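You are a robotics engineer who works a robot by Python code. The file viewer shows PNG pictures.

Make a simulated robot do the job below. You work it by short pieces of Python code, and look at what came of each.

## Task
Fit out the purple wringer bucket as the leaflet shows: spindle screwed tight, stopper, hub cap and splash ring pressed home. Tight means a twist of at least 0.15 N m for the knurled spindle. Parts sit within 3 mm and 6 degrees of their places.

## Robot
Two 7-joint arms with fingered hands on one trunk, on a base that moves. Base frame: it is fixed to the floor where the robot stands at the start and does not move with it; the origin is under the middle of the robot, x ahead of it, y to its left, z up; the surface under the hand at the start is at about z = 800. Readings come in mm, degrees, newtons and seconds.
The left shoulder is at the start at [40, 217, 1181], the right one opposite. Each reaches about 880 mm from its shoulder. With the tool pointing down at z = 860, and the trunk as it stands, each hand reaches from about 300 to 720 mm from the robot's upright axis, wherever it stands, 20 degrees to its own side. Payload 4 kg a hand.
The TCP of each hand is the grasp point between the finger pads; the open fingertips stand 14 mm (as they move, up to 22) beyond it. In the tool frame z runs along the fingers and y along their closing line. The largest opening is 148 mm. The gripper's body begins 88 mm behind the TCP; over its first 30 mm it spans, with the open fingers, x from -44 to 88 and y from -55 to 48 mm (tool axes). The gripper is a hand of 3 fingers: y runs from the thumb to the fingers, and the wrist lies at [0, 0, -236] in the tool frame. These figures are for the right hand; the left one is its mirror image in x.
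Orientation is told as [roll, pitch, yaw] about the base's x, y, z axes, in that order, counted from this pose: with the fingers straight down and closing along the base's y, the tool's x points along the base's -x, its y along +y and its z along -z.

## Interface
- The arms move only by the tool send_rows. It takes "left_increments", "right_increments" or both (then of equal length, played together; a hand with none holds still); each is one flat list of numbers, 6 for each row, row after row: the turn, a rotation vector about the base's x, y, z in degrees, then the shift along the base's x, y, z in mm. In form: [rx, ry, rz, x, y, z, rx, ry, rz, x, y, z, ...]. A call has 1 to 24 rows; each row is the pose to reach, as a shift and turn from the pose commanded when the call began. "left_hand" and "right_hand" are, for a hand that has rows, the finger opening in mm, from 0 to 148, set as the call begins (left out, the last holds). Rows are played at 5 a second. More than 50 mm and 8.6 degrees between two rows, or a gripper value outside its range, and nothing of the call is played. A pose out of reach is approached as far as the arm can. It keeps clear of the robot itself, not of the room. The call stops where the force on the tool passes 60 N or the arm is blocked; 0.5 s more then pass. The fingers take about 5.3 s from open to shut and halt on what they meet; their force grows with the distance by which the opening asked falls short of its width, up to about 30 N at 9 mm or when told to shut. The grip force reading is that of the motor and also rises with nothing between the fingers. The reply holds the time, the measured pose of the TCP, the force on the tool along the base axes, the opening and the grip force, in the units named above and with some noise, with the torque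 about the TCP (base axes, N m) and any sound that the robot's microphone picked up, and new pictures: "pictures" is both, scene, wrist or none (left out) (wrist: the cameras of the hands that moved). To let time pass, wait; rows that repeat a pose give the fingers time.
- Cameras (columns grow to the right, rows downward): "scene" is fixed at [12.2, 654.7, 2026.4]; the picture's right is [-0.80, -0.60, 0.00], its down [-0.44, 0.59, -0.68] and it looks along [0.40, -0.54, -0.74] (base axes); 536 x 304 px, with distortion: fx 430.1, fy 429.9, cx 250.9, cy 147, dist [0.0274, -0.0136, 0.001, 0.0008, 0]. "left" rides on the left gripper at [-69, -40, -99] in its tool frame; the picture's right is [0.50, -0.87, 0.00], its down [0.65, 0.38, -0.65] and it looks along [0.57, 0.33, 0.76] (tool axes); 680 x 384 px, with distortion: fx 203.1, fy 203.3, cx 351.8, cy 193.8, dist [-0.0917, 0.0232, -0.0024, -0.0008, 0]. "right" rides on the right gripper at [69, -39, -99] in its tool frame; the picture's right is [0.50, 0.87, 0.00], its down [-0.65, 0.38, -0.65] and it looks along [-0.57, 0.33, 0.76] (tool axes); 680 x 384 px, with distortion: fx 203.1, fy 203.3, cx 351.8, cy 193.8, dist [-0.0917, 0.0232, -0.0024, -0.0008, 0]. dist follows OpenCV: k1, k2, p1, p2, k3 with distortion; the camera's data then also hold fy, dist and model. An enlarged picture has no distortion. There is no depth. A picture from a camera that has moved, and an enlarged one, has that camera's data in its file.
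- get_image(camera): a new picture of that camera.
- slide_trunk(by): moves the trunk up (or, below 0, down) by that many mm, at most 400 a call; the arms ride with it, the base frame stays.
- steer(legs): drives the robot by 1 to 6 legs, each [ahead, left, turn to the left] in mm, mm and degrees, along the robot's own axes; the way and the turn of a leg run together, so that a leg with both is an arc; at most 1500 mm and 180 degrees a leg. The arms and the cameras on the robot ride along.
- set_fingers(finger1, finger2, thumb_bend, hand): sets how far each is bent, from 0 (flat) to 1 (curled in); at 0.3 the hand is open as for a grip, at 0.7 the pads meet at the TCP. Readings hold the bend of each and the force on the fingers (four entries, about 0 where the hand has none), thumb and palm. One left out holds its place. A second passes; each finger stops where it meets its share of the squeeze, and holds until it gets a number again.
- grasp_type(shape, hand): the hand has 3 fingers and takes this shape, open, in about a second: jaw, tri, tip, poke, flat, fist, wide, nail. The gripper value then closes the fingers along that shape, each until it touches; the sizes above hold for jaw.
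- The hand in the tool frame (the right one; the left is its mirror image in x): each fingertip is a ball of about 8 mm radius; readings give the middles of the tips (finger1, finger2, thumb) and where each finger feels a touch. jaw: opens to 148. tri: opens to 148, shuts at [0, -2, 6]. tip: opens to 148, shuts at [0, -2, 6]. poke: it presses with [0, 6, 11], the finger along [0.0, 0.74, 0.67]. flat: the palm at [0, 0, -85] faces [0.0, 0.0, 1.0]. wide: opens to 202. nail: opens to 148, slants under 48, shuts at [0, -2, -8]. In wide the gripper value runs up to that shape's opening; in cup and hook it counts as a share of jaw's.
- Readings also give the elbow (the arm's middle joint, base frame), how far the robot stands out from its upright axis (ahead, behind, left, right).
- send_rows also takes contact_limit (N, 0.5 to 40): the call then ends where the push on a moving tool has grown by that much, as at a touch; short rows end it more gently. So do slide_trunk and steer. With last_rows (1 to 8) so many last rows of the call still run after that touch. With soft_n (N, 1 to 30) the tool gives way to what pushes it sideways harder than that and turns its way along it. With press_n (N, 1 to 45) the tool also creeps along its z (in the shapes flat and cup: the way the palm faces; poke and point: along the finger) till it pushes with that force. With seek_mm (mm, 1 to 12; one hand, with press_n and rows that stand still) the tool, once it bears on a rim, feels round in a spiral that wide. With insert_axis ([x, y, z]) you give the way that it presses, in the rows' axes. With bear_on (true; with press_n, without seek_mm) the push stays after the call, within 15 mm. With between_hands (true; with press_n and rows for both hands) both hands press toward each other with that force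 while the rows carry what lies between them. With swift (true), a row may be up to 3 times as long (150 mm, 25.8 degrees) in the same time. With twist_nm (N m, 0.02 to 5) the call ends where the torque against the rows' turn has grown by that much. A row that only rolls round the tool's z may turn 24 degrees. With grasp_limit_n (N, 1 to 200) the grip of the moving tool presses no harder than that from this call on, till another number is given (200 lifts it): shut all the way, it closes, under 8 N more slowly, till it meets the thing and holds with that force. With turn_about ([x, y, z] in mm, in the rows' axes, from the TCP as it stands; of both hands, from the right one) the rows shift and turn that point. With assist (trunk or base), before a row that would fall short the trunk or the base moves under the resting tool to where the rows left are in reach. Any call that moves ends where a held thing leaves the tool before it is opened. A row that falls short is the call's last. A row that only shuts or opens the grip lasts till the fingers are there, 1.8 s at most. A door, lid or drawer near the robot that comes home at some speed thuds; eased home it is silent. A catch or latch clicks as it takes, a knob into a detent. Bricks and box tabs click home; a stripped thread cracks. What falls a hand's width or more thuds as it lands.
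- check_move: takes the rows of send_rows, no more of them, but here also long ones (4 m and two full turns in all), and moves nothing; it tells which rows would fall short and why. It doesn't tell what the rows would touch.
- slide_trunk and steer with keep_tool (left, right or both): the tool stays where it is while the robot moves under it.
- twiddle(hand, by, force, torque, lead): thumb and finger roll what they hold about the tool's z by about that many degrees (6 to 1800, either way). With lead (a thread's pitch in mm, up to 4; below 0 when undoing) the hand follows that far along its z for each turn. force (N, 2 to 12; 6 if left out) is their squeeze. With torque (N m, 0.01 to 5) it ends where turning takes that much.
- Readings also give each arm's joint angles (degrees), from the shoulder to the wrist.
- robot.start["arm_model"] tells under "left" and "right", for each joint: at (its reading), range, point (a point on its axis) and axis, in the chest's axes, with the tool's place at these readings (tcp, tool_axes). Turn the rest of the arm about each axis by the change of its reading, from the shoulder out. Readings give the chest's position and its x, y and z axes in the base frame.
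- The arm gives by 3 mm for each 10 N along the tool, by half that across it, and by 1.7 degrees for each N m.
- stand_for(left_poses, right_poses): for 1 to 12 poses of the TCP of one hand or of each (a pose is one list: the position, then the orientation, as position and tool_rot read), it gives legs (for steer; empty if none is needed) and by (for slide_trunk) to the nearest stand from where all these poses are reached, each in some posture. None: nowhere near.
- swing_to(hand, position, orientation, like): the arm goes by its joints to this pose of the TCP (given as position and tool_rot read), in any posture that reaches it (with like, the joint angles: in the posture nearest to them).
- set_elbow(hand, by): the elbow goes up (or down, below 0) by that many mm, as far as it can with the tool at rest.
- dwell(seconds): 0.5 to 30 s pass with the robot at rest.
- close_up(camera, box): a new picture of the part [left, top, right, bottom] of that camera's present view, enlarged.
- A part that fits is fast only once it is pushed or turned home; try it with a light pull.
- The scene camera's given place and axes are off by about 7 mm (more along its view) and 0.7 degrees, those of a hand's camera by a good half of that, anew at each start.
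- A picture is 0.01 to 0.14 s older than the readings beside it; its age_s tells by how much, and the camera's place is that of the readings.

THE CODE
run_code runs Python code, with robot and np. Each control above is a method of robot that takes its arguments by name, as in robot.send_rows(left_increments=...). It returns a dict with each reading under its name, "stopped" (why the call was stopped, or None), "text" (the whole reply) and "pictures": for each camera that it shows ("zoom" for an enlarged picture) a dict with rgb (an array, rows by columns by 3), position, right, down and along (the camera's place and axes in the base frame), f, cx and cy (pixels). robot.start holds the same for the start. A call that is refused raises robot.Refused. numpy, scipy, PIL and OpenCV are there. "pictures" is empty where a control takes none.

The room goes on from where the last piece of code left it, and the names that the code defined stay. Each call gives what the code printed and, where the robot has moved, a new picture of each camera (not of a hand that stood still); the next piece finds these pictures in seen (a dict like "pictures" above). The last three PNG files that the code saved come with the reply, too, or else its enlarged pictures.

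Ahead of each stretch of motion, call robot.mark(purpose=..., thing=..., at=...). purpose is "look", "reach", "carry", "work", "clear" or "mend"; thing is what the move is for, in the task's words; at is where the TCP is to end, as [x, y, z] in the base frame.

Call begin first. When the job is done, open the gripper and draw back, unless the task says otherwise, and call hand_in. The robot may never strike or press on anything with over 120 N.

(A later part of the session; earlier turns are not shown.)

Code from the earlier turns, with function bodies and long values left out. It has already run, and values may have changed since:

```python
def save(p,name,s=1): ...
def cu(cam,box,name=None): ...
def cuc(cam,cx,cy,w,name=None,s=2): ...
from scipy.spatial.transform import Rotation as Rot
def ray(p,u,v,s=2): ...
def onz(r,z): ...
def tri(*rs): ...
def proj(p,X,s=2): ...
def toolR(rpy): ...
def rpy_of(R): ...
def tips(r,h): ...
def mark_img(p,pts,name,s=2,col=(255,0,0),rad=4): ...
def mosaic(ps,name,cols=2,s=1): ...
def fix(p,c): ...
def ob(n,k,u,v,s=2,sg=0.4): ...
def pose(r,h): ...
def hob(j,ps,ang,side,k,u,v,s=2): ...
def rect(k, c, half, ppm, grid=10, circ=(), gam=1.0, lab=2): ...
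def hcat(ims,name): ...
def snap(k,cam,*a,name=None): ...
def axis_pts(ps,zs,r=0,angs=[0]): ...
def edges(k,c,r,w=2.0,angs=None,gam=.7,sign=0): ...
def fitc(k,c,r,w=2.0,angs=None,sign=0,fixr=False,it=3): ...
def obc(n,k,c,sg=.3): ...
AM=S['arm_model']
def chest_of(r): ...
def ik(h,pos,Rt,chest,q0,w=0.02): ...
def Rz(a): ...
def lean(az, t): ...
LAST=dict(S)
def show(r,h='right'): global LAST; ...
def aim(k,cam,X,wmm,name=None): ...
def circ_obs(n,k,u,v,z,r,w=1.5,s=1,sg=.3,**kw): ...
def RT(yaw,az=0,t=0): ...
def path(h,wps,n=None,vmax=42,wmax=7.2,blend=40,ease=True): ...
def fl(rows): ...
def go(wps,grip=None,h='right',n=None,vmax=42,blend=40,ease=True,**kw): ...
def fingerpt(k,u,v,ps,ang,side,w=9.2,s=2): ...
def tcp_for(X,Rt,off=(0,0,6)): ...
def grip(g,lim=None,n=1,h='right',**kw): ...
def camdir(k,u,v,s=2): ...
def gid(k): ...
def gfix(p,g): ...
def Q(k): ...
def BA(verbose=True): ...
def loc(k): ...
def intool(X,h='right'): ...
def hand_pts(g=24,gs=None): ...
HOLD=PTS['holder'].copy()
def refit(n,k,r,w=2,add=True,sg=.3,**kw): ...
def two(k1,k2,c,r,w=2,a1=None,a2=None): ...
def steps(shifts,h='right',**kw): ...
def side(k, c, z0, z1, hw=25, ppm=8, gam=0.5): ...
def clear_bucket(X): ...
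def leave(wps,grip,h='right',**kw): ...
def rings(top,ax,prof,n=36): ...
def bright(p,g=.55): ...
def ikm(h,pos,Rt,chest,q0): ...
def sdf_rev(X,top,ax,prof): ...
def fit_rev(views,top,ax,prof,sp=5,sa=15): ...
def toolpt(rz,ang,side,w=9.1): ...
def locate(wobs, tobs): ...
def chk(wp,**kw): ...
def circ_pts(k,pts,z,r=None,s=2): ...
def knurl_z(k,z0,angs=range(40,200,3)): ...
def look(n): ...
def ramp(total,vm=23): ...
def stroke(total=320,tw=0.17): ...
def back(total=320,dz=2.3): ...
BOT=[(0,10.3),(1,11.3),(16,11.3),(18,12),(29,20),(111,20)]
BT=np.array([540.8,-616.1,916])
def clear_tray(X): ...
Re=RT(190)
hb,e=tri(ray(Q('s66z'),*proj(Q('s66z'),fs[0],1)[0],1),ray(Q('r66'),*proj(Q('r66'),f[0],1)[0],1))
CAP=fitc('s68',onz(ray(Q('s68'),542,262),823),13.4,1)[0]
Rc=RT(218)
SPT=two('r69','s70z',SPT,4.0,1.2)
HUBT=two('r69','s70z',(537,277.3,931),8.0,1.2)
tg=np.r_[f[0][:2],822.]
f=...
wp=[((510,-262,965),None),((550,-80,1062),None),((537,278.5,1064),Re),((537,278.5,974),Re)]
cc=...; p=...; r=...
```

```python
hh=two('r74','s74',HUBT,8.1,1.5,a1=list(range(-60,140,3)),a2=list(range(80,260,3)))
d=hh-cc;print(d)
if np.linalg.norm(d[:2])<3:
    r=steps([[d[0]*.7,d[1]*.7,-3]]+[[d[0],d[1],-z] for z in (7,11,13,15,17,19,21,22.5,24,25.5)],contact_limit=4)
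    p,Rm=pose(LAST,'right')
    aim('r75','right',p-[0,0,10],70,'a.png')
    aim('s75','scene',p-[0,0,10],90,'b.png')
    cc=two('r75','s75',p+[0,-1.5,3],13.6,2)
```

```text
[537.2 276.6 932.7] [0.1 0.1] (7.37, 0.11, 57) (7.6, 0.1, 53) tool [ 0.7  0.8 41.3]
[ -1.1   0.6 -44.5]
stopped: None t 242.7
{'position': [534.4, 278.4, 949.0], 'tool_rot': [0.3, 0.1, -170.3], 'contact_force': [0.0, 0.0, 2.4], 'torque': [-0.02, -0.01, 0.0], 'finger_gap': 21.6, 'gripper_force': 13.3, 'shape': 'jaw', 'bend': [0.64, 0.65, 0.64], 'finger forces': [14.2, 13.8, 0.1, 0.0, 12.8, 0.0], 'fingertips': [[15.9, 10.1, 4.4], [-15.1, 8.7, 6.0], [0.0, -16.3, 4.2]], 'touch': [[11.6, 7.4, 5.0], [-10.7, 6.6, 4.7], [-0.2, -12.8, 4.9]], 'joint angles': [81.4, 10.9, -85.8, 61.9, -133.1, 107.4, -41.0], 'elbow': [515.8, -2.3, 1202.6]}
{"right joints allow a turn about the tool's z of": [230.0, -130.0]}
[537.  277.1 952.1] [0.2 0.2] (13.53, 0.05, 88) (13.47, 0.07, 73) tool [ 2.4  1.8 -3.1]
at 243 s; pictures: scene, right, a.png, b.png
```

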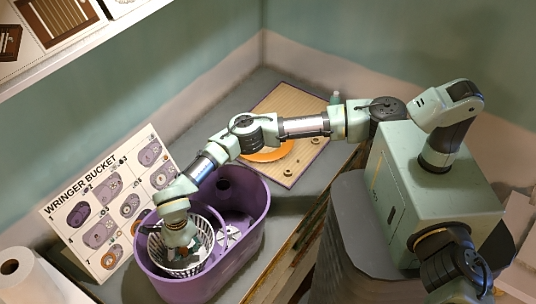

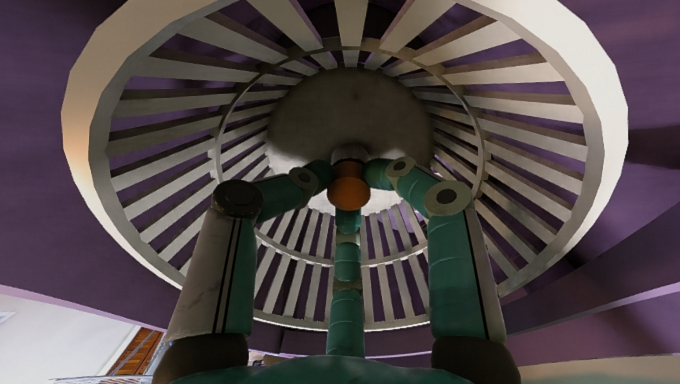

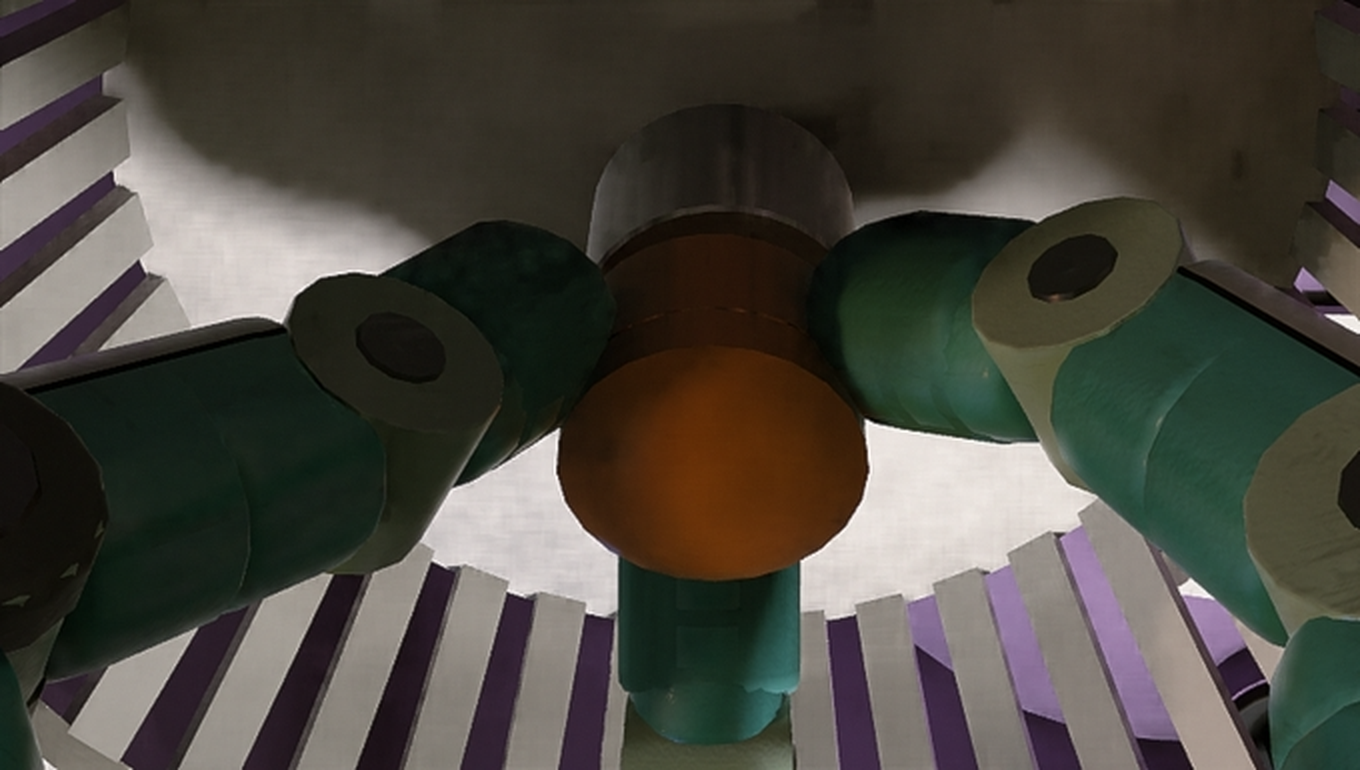

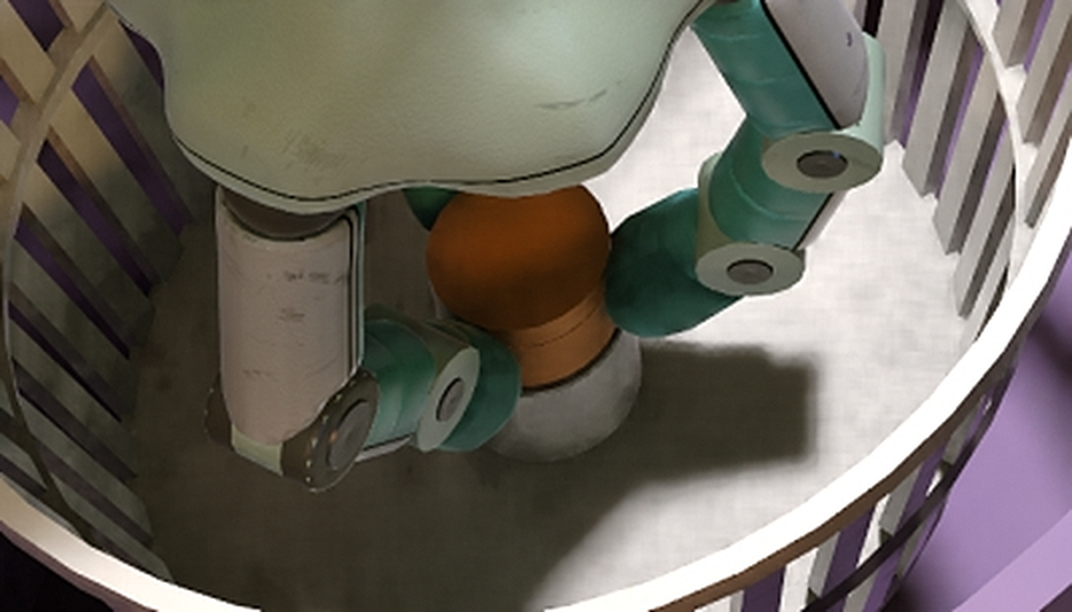

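```python
robot.mark(purpose='work',thing='hub cap',at=[535,278,946])
r=steps([[0,0,-z] for z in (1.5,3,4.5,6,7,8,9,10,11)],contact_limit=22)
print([l for l in r['text'].split('\n') if 'heard' in l])
p,Rm=pose(LAST,'right')
aim('r76','right',p-[0,0,10],70,'a.png')
aim('s76','scene',p-[0,0,10],90,'b.png')
cc2=two('r76','s76',cc-[0,0,1],13.6,2)
```

```text
stopped: None t 244.8
{'position': [535.1, 277.5, 946.2], 'tool_rot': [0.3, 0.1, -170.3], 'contact_force': [-1.1, -3.3, 16.3], 'torque': [0.0, 0.02, 0.01], 'finger_gap': 24.3, 'gripper_force': 13.7, 'shape': 'jaw', 'bend': [0.65, 0.65, 0.64], 'finger forces': [15.7, 17.1, 0.0, 0.0, 13.9, 0.0], 'fingertips': [[15.9, 10.1, 4.4], [-15.5, 8.7, 5.0], [0.0, -16.3, 4.2]], 'touch': [[12.0, 8.2, 4.8], [-10.8, 7.0, 5.2], [-0.4, -11.8, 4.9]], 'joint angles': [81.0, 10.6, -85.8, 60.9, -133.1, 106.6, -41.2], 'elbow': [513.0, -4.3, 1198.1]}
{"right joints allow a turn about the tool's z of": [230.0, -130.0], 'heard': 'snap'}
['heard: snap']
[537.2 277.2 951. ] [0. 0.] (13.55, 0.05, 88) (13.4, 0.08, 78) tool [ 2.   0.7 -4.8]
at 245 s; pictures: scene, right, a.png, b.png
```

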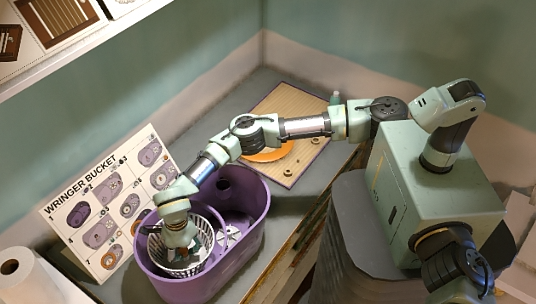

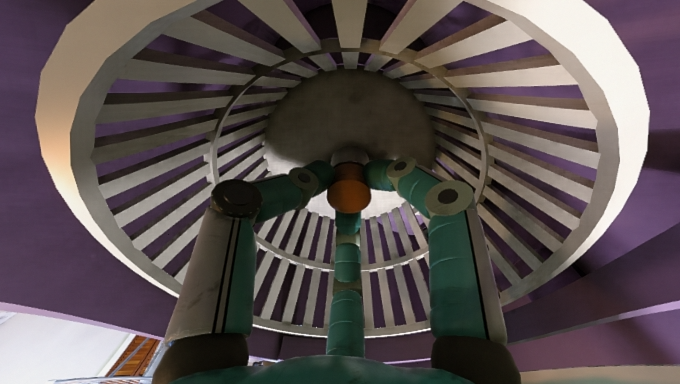

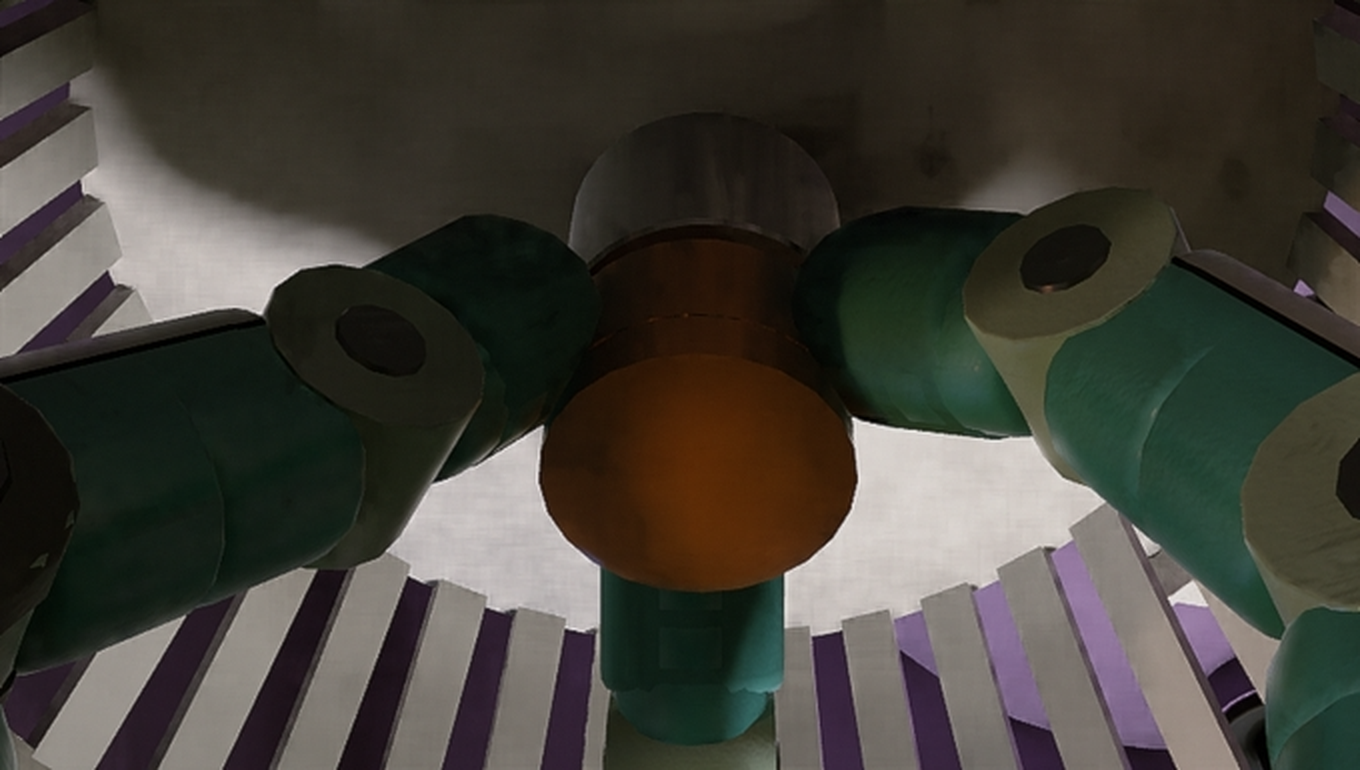

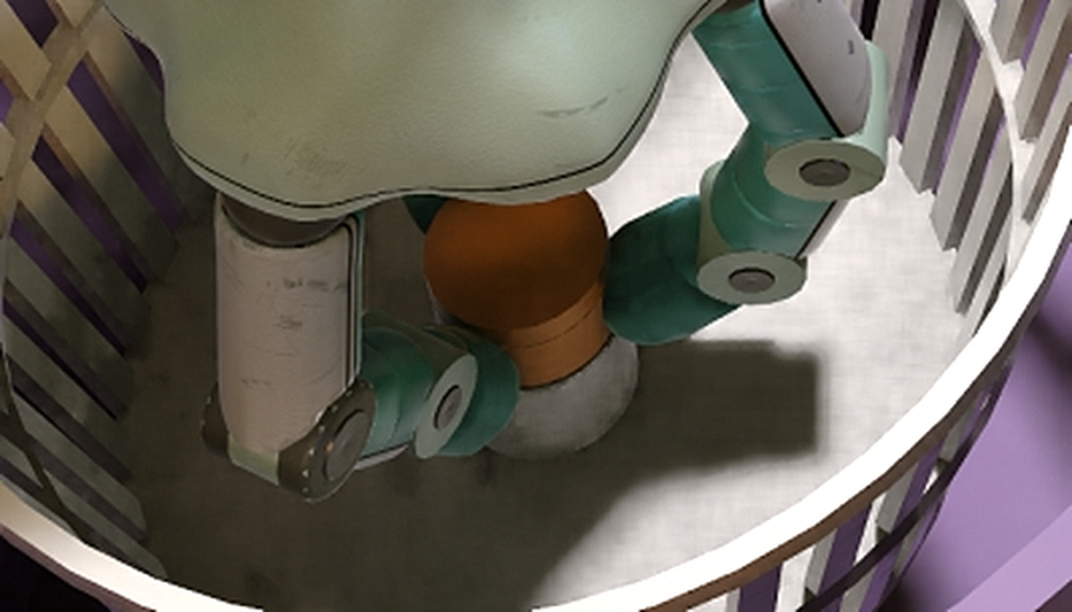

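```python
r=steps([[0,-.3,3],[0,-.5,6],[0,-.5,8.5],[0,-.5,8.5],[0,-.5,8.5]])
fz=r['right_contact_force'][2]
print(fz,r['right_mean force'])
```

```text
stopped: None t 246.1
{'position': [534.7, 278.7, 946.7], 'tool_rot': [0.3, 0.0, -170.3], 'contact_force': [-1.4, -0.8, 3.8], 'mean force': [-0.29, -0.7, 4.23], 'torque': [0.02, 0.01, 0.01], 'finger_gap': 24.7, 'gripper_force': 13.9, 'shape': 'jaw', 'bend': [0.65, 0.65, 0.64], 'finger forces': [13.7, 15.0, 0.1, 0.0, 13.4, 0.0], 'fingertips': [[15.9, 10.1, 4.4], [-15.5, 8.7, 5.0], [0.0, -16.3, 4.2]], 'touch': [[12.2, 7.2, 4.4], [-11.6, 5.7, 4.7], [-0.1, -12.4, 5.4]], 'joint angles': [81.3, 10.9, -85.9, 61.5, -132.9, 106.9, -41.1], 'elbow': [517.6, -2.0, 1197.2]}
{'left_mean force': [-0.15, 0.18, 0.34], "right joints allow a turn about the tool's z of": [230.0, -130.0]}
3.8 [-0.29, -0.7, 4.23]
at 246 s; pictures: scene
```

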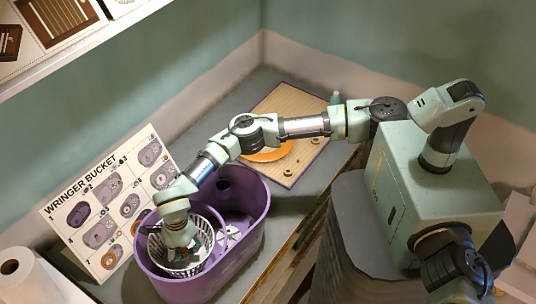

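```python
r=steps([[0,0,2.5],[0,0,4.2],[0,0,4.2],[0,0,4.2],[0,0,4.2]])
p,Rm=pose(LAST,'right')
aim('r77','right',p-[0,0,10],70,'a.png')
aim('s77','scene',p-[0,0,10],90)
cc3=two('r77','s77',cc2,13.6,2)
aim('s77b','scene',(541,-616,865),130,'b.png')
```

```text
stopped: None t 247.2
{'position': [535.6, 279.0, 947.7], 'tool_rot': [0.4, 0.0, -170.3], 'contact_force': [-0.1, -0.8, -3.8], 'mean force': [-0.25, -0.41, -2.58], 'torque': [-0.02, 0.0, 0.0], 'finger_gap': 24.0, 'gripper_force': 14.4, 'shape': 'jaw', 'bend': [0.64, 0.65, 0.64], 'finger forces': [13.0, 13.7, 0.0, 0.0, 11.7, 0.0], 'fingertips': [[15.9, 10.1, 4.4], [-15.5, 8.7, 5.0], [0.7, -17.9, 5.3]], 'touch': [[10.9, 7.2, 6.0], [-11.5, 6.8, 5.1], [0.3, -11.1, 4.7]], 'joint angles': [81.4, 11.0, -86.0, 61.8, -132.8, 107.1, -40.8], 'elbow': [514.9, -4.2, 1199.2]}
{'left_mean force': [-0.12, -0.06, 0.08], "right joints allow a turn about the tool's z of": [230.0, -130.0]}
[536.6 277.4 952.1] [0.1 0.1] (13.5, 0.05, 89) (13.42, 0.06, 72) tool [ 0.7  1.8 -4.4]
at 247 s; pictures: scene, a.png, b.png
```

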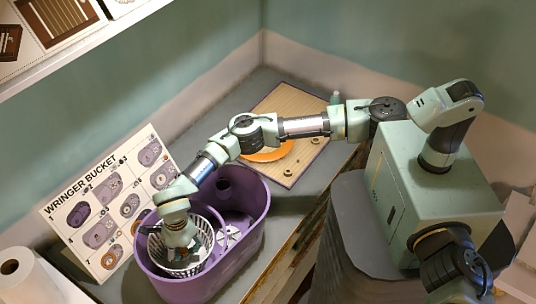

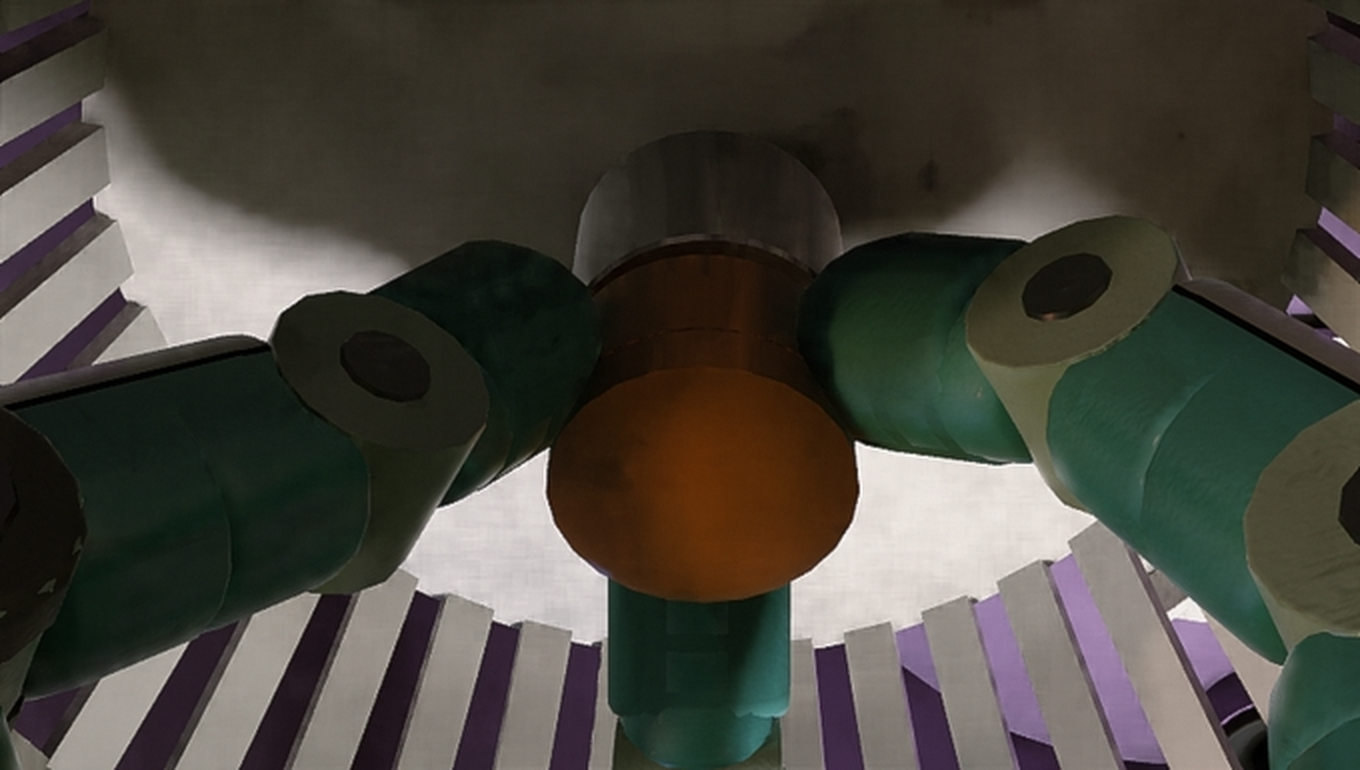

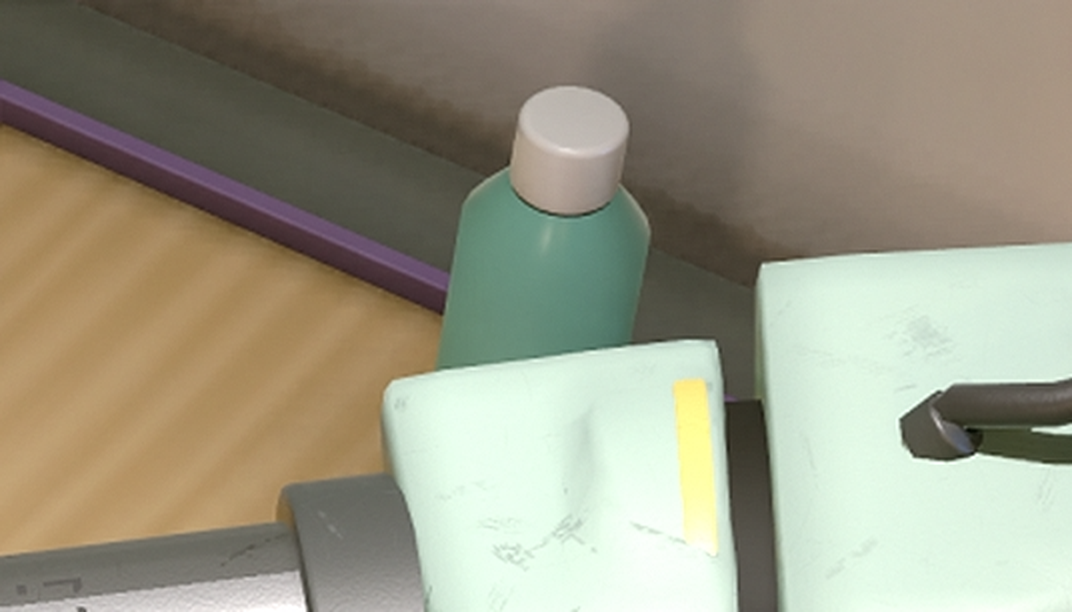

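```python
f=fitc('s77b',onz(ray(Q('s77b'),573,121),916),10.8,1.2);print(f,BT)
p,Rm=pose(LAST,'right')
def rowsfor(wps):
    p,Rm=pose(LAST,'right')
    return np.array([np.r_[(Rot.from_matrix(R_)*Rot.from_matrix(Rm).inv()).as_rotvec(degrees=True),np.array(x)-p] for x,R_ in wps])
W=[((537,278,1062),Re),((560,-80,1062),Re),((560,-350,1020),Re),((542,-616,970),Re),((542,-616,915),Re),((542,-616,970),Re),((590,-400,1070),Re),((600,-250,1120),Re),((600,-100,1155),Re),((579,48,1155),Re),((579,48,1100),Re),((579,48,1045),Re)]
c=robot.check_move(right_increments=fl(rowsfor(W)));print(c['text'])
q=np.array(LAST['right_joint angles'])
print(AM['right']['range'])
```

```text
(array([ 540.7, -616.6,  916. ]), 11.42, 0.11, 83) [ 540.8 -616.1  916. ]
every row is in reach
right fingertips at the last pose, as now bent (base frame): [[596.0, 40.0, 1042.0], [566.0, 36.0, 1042.0], [576.0, 65.0, 1042.0]]
[[-66.0, 170.0], [-23.0, 147.0], [-147.0, 147.0], [2.0, 144.0], [-164.0, 164.0], [-164.0, 164.0], [-172.0, 172.0]]
at 247 s; pictures: scene
```

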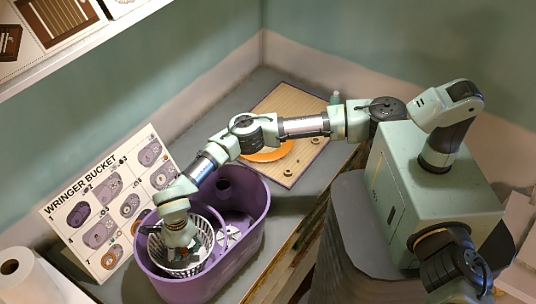

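```python
robot.mark(purpose='clear',thing='hub cap',at=[float(p[0]),float(p[1]),1030])
r=leave([((p[0],p[1],1030),Rm)],38,vmax=35)
aim('r78','right',(537,277,940),70,'a.png')
snap('r78f','right')
robot.mark(purpose='reach',thing='bottle',at=[541,-616.4,915])
wp=[((537,268,1062),None),((560,-80,1060),None),((562,-350,1020),None),((542,-616.4,1000),Re),((541.5,-616.4,955),Re)]
if chk(wp,blend=60,vmax=47):
    r=go(wp,blend=60,vmax=47)
    aim('r79','right',(541,-616.4,905),80,'b.png')
    aim('s79b','scene',(541,-616.4,915),90)
    aim('s79','scene',(537,277,940),80,'c.png')
    cb=two('r79','s79b',(541,-616.4,915.5),11.3,2.5)
```

```text
stopped: None t 249.8
{'position': [535.0, 277.6, 1031.9], 'tool_rot': [0.3, 0.0, -170.3], 'contact_force': [0.0, -0.1, -0.4], 'torque': [0.0, 0.02, -0.01], 'finger_gap': 39.7, 'gripper_force': 0.0, 'shape': 'jaw', 'bend': [0.6, 0.6, 0.59], 'finger forces': [0.1, 0.0, 0.0, 0.1, 0.0, 0.0], 'fingertips': [[23.2, 14.0, 6.1], [-23.8, 12.8, 6.5], [-0.3, -26.8, 5.4]], 'joint angles': [89.7, 11.7, -85.4, 63.7, -130.9, 115.4, -44.0], 'elbow': [520.8, -3.5, 1251.6]}
{"right joints allow a turn about the tool's z of": [230.0, -130.0]}
23 0.0 45.4 every row is in reach
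stopped: None t 255.8
{'position': [540.8, -616.7, 955.2], 'tool_rot': [0.0, 0.0, -169.8], 'contact_force': [0.4, -0.1, -0.3], 'torque': [0.01, 0.01, 0.01], 'finger_gap': 39.7, 'gripper_force': 0.0, 'shape': 'jaw', 'bend': [0.6, 0.6, 0.59], 'finger forces': [0.0, 0.0, 0.1, 0.0, 0.0, 0.0], 'fingertips': [[23.2, 14.0, 6.1], [-23.8, 12.8, 6.5], [-0.3, -26.8, 5.4]], 'joint angles': [87.4, 129.2, -101.9, 85.7, -113.9, 90.7, -128.9], 'elbow': [270.1, -578.2, 1255.5]}
{"right joints allow a turn about the tool's z of": [330.0, -40.0]}
[ 540.5 -616.4  916.5] [0.5 0.5] (11.63, 0.09, 82) (11.61, 0.13, 62) tool [-0.3 -0.4 38.7]
at 256 s; pictures: scene, right, a.png, b.png, c.png
```

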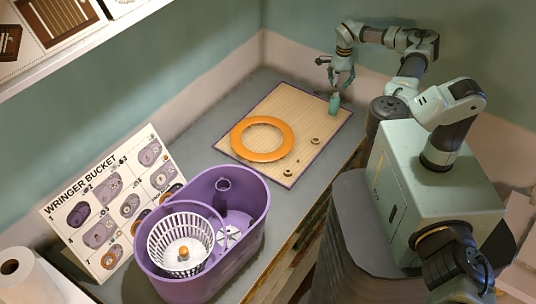

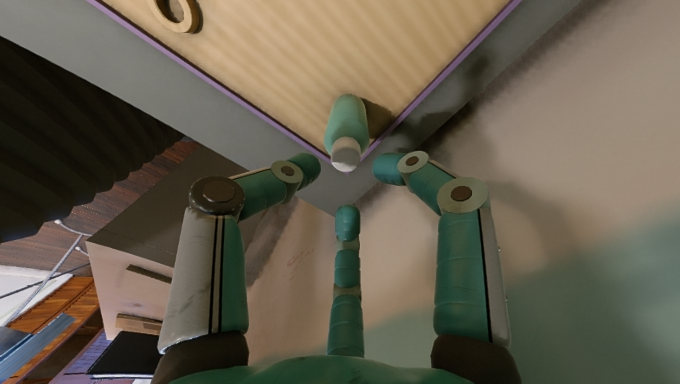

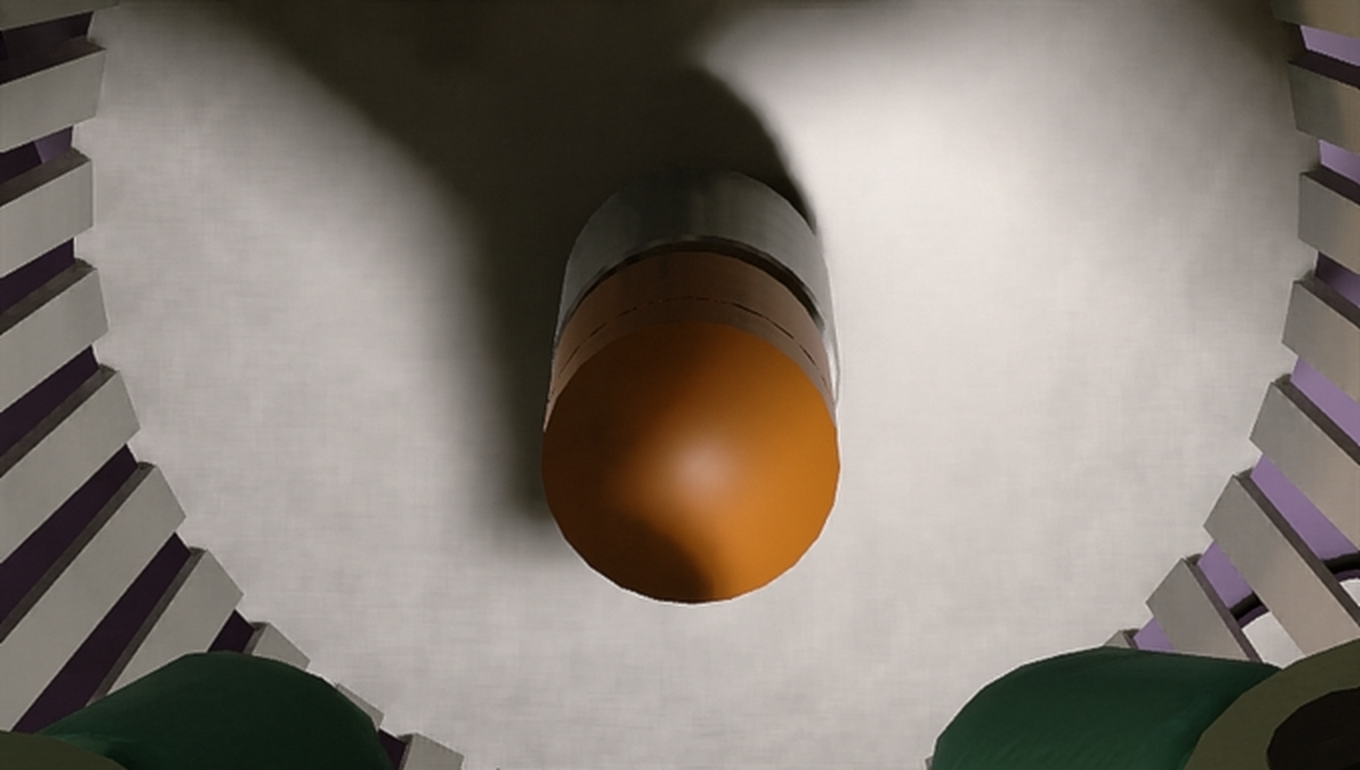

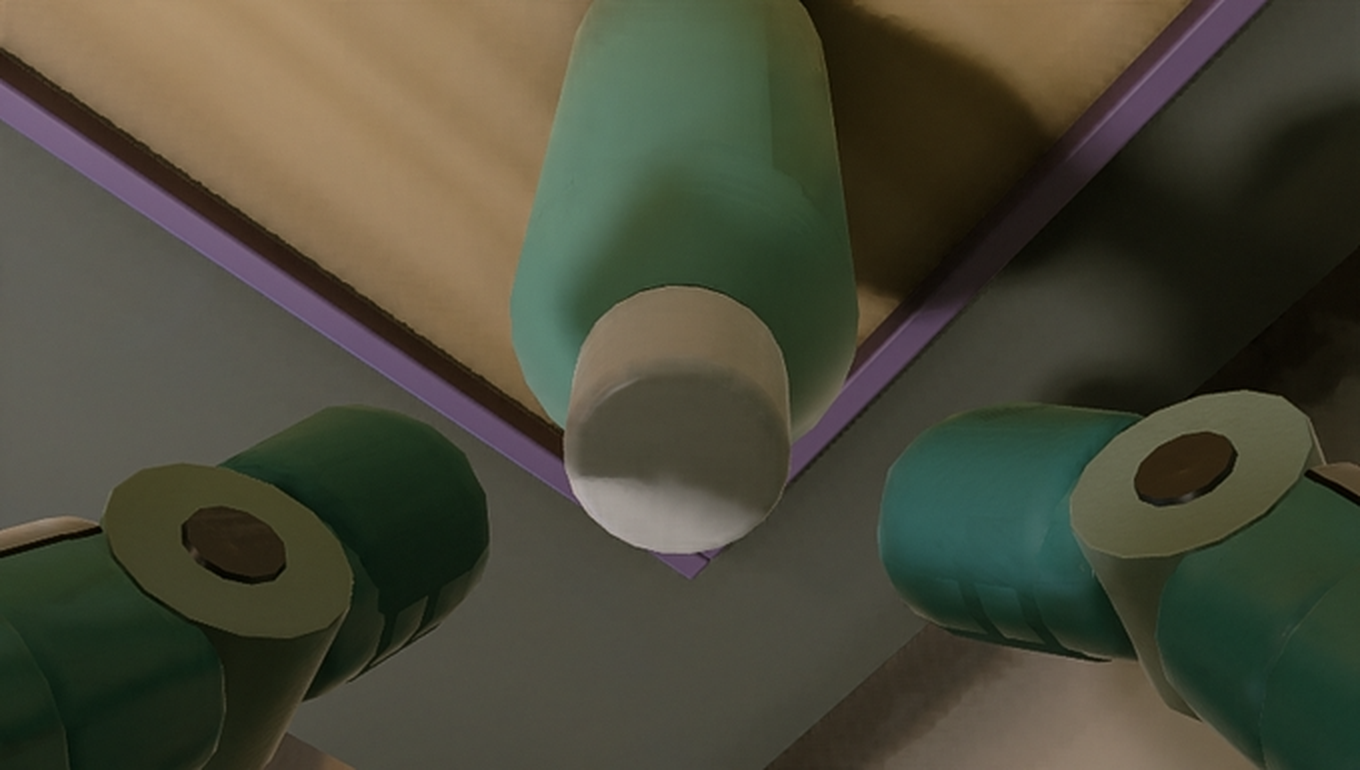

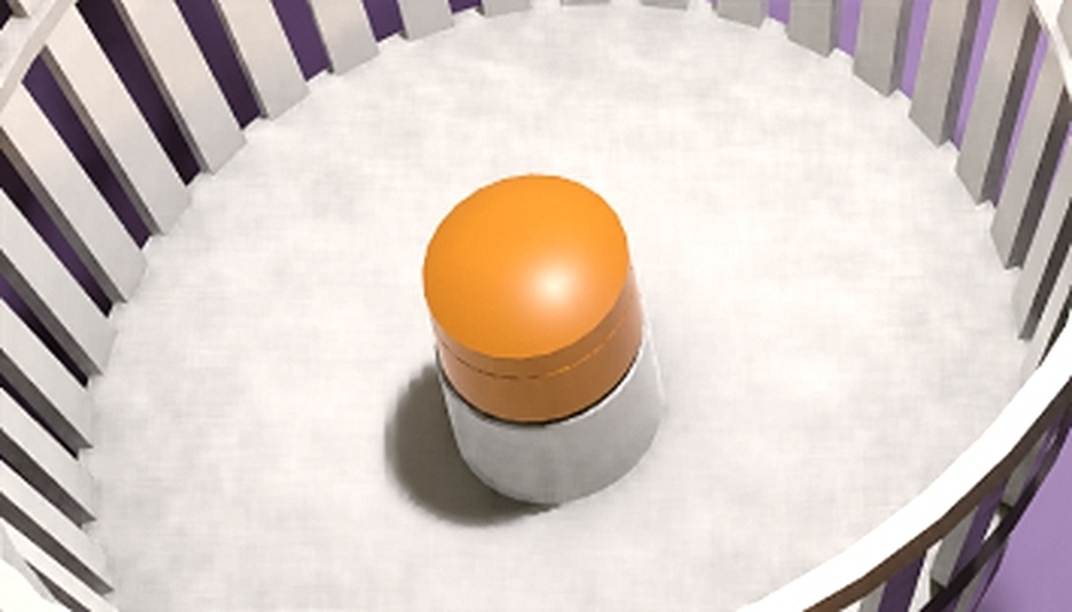

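```python
r=steps([[-0.6,0.8,-6],[-1.1,1.5,-18],[-1.1,1.5,-30],[-1.1,1.5,-37],[-1.1,1.5,-40]])
p,Rm=pose(LAST,'right')
aim('r80','right',p,70,'a.png')
aim('s80','scene',p,90,'b.png')
cb=two('r80','s80',cb,11.5,2.5)
def uvfull(k,X):
    q=Q(k);d=np.array(X)-q['position'];return np.array([d@q['right'],d@q['down'],d@q['along']])
print(uvfull('r80',cb),uvfull('r74',(538.3,276,977.1)),uvfull('r66',hb))
```

```text
stopped: None t 257.3
{'position': [539.4, -613.8, 915.6], 'tool_rot': [0.0, 0.0, -169.8], 'contact_force': [0.5, -0.4, 0.0], 'torque': [0.05, 0.02, -0.02], 'finger_gap': 39.7, 'gripper_force': 0.1, 'shape': 'jaw', 'bend': [0.6, 0.6, 0.59], 'finger forces': [0.1, 0.0, 0.1, 0.1, 0.0, 0.0], 'fingertips': [[23.2, 14.0, 6.1], [-23.8, 12.8, 6.5], [-0.3, -26.8, 5.4]], 'joint angles': [92.9, 128.7, -108.8, 84.7, -115.5, 87.1, -127.2], 'elbow': [270.4, -579.0, 1233.3]}
{"right joints allow a turn about the tool's z of": [320.0, -50.0]}
[ 540.2 -616.5  916.1] [0.2 0.2] (11.75, 0.17, 74) (11.22, 0.13, 56) tool [ 0.3  2.8 -0.5]
[ -2.5  -0.3 127.4] [ -2.5   0.2 124. ] [ -2.5  -0.7 127. ]
at 257 s; pictures: scene, right, a.png, b.png
```

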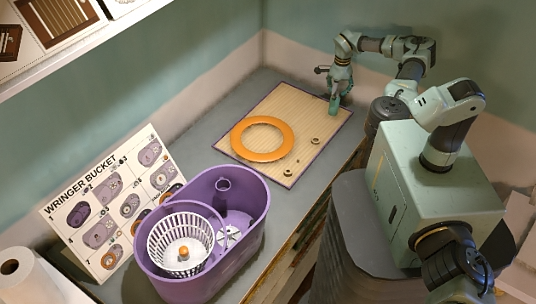

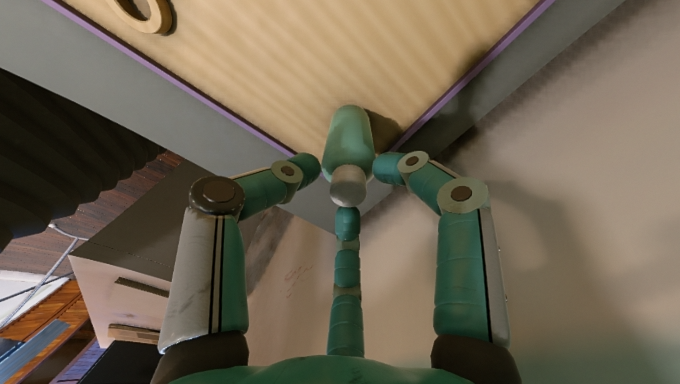

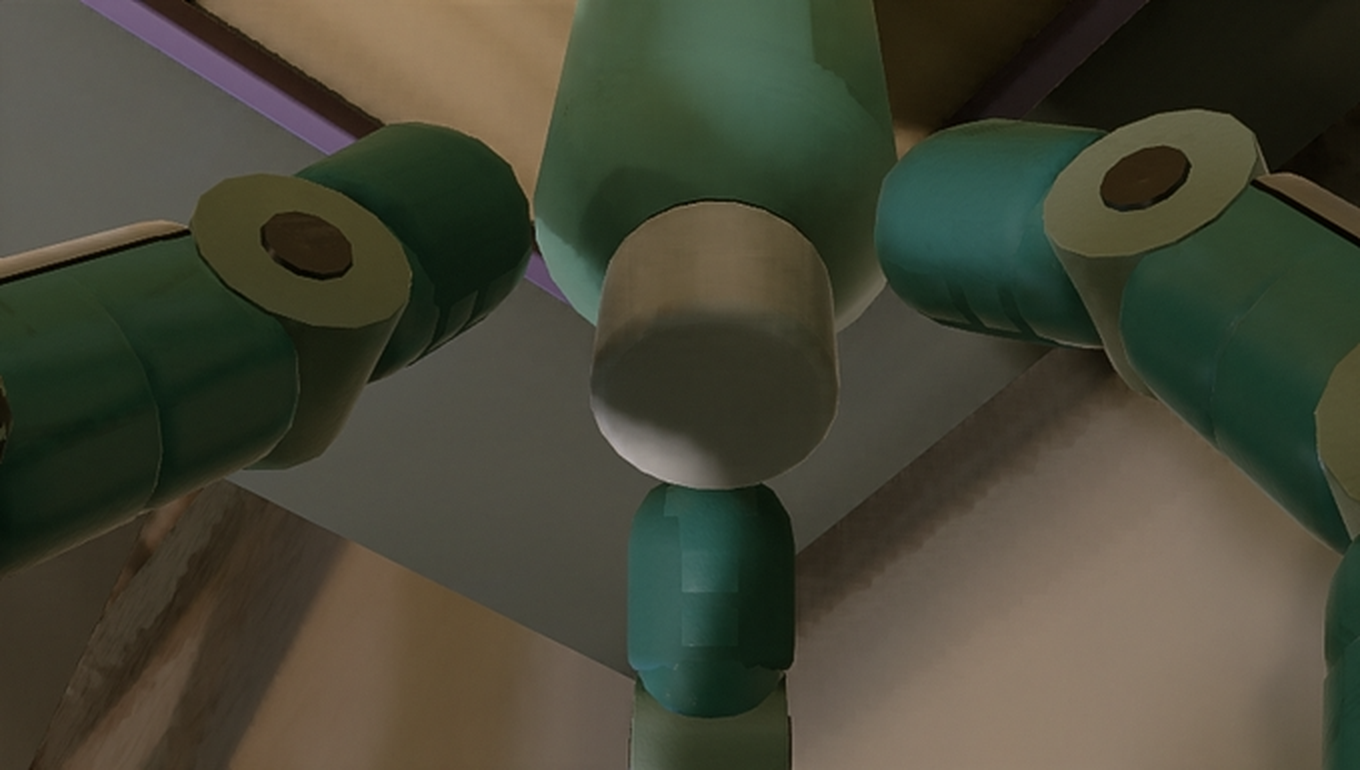

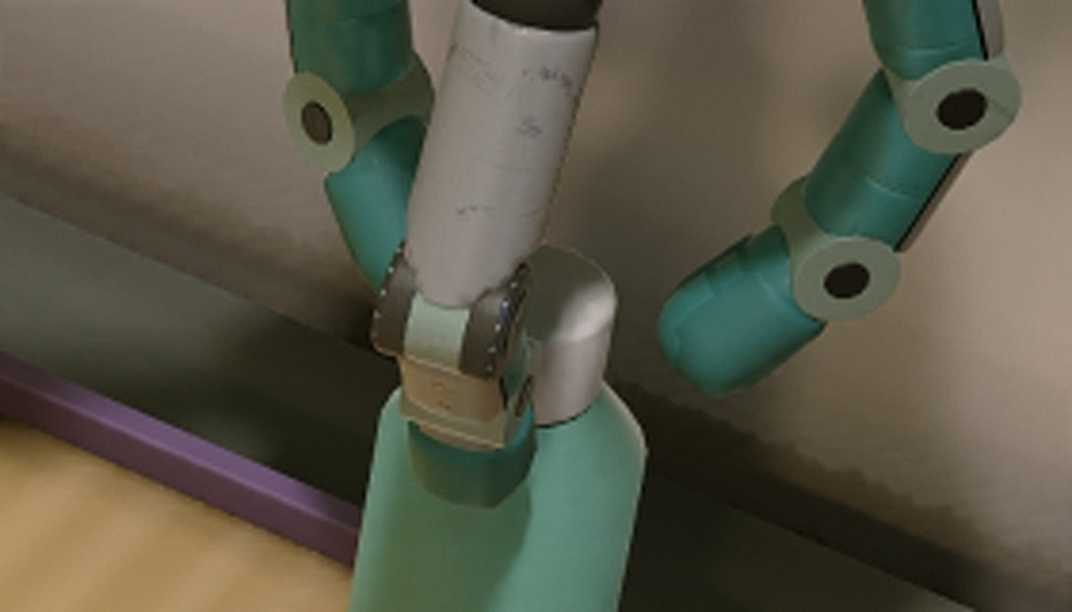

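```python
r=grip(0,14,2)
aim('s81h','scene',HOLD,110,'c.png')
if 15<r['right_finger_gap']<24:
    robot.mark(purpose='carry',thing='bottle',at=[579,48,1046])
    r=steps([[0,0,z] for z in (2,7,16,28,40,48)])
    p,Rm=pose(LAST,'right')
    aim('r81','right',p-[0,0,30],90,'a.png')
    aim('s81','scene',p-[0,0,55],130,'b.png')
print(BOT)
```

```text
stopped: None t 258.9
{'position': [541.5, -614.3, 914.9], 'tool_rot': [-0.1, 0.0, -169.8], 'contact_force': [0.5, -0.6, -0.9], 'mean force': [0.22, -0.3, 0.36], 'torque': [-0.03, 0.02, 0.0], 'finger_gap': 21.3, 'gripper_force': 14.0, 'shape': 'jaw', 'bend': [0.66, 0.66, 0.64], 'finger forces': [11.7, 11.7, 0.0, 0.0, 11.1, 0.0], 'fingertips': [[15.3, 8.1, 5.2], [-14.3, 7.7, 4.7], [0.0, -16.4, 4.7]], 'touch': [[10.2, 4.5, 4.6], [-9.8, 5.0, 5.9], [-0.4, -12.0, 4.2]], 'joint angles': [92.9, 128.7, -108.9, 84.7, -115.5, 87.0, -127.1], 'elbow': [274.8, -579.9, 1232.7]}
{'left_mean force': [0.1, -0.08, -0.17], "right joints allow a turn about the tool's z of": [320.0, -50.0]}
stopped: None t 260.6
{'position': [541.8, -614.4, 962.4], 'tool_rot': [0.0, 0.0, -169.8], 'contact_force': [0.3, -0.7, -1.4], 'torque': [0.0, -0.02, 0.0], 'finger_gap': 21.3, 'gripper_force': 13.7, 'shape': 'jaw', 'bend': [0.66, 0.66, 0.64], 'finger forces': [11.7, 11.7, 0.0, 0.0, 11.3, 0.0], 'fingertips': [[15.3, 8.1, 5.2], [-14.3, 7.7, 4.7], [0.0, -16.4, 4.7]], 'touch': [[10.0, 4.7, 5.3], [-9.8, 5.0, 5.9], [0.2, -12.1, 4.7]], 'joint angles': [85.6, 129.6, -100.3, 86.9, -113.2, 91.1, -128.5], 'elbow': [265.3, -580.6, 1264.2]}
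{"right joints allow a turn about the tool's z of": [330.0, -40.0]}
[(0, 10.3), (1, 11.3), (16, 11.3), (18, 12), (29, 20), (111, 20)]
at 261 s; pictures: scene, right, c.png, a.png, b.png
```

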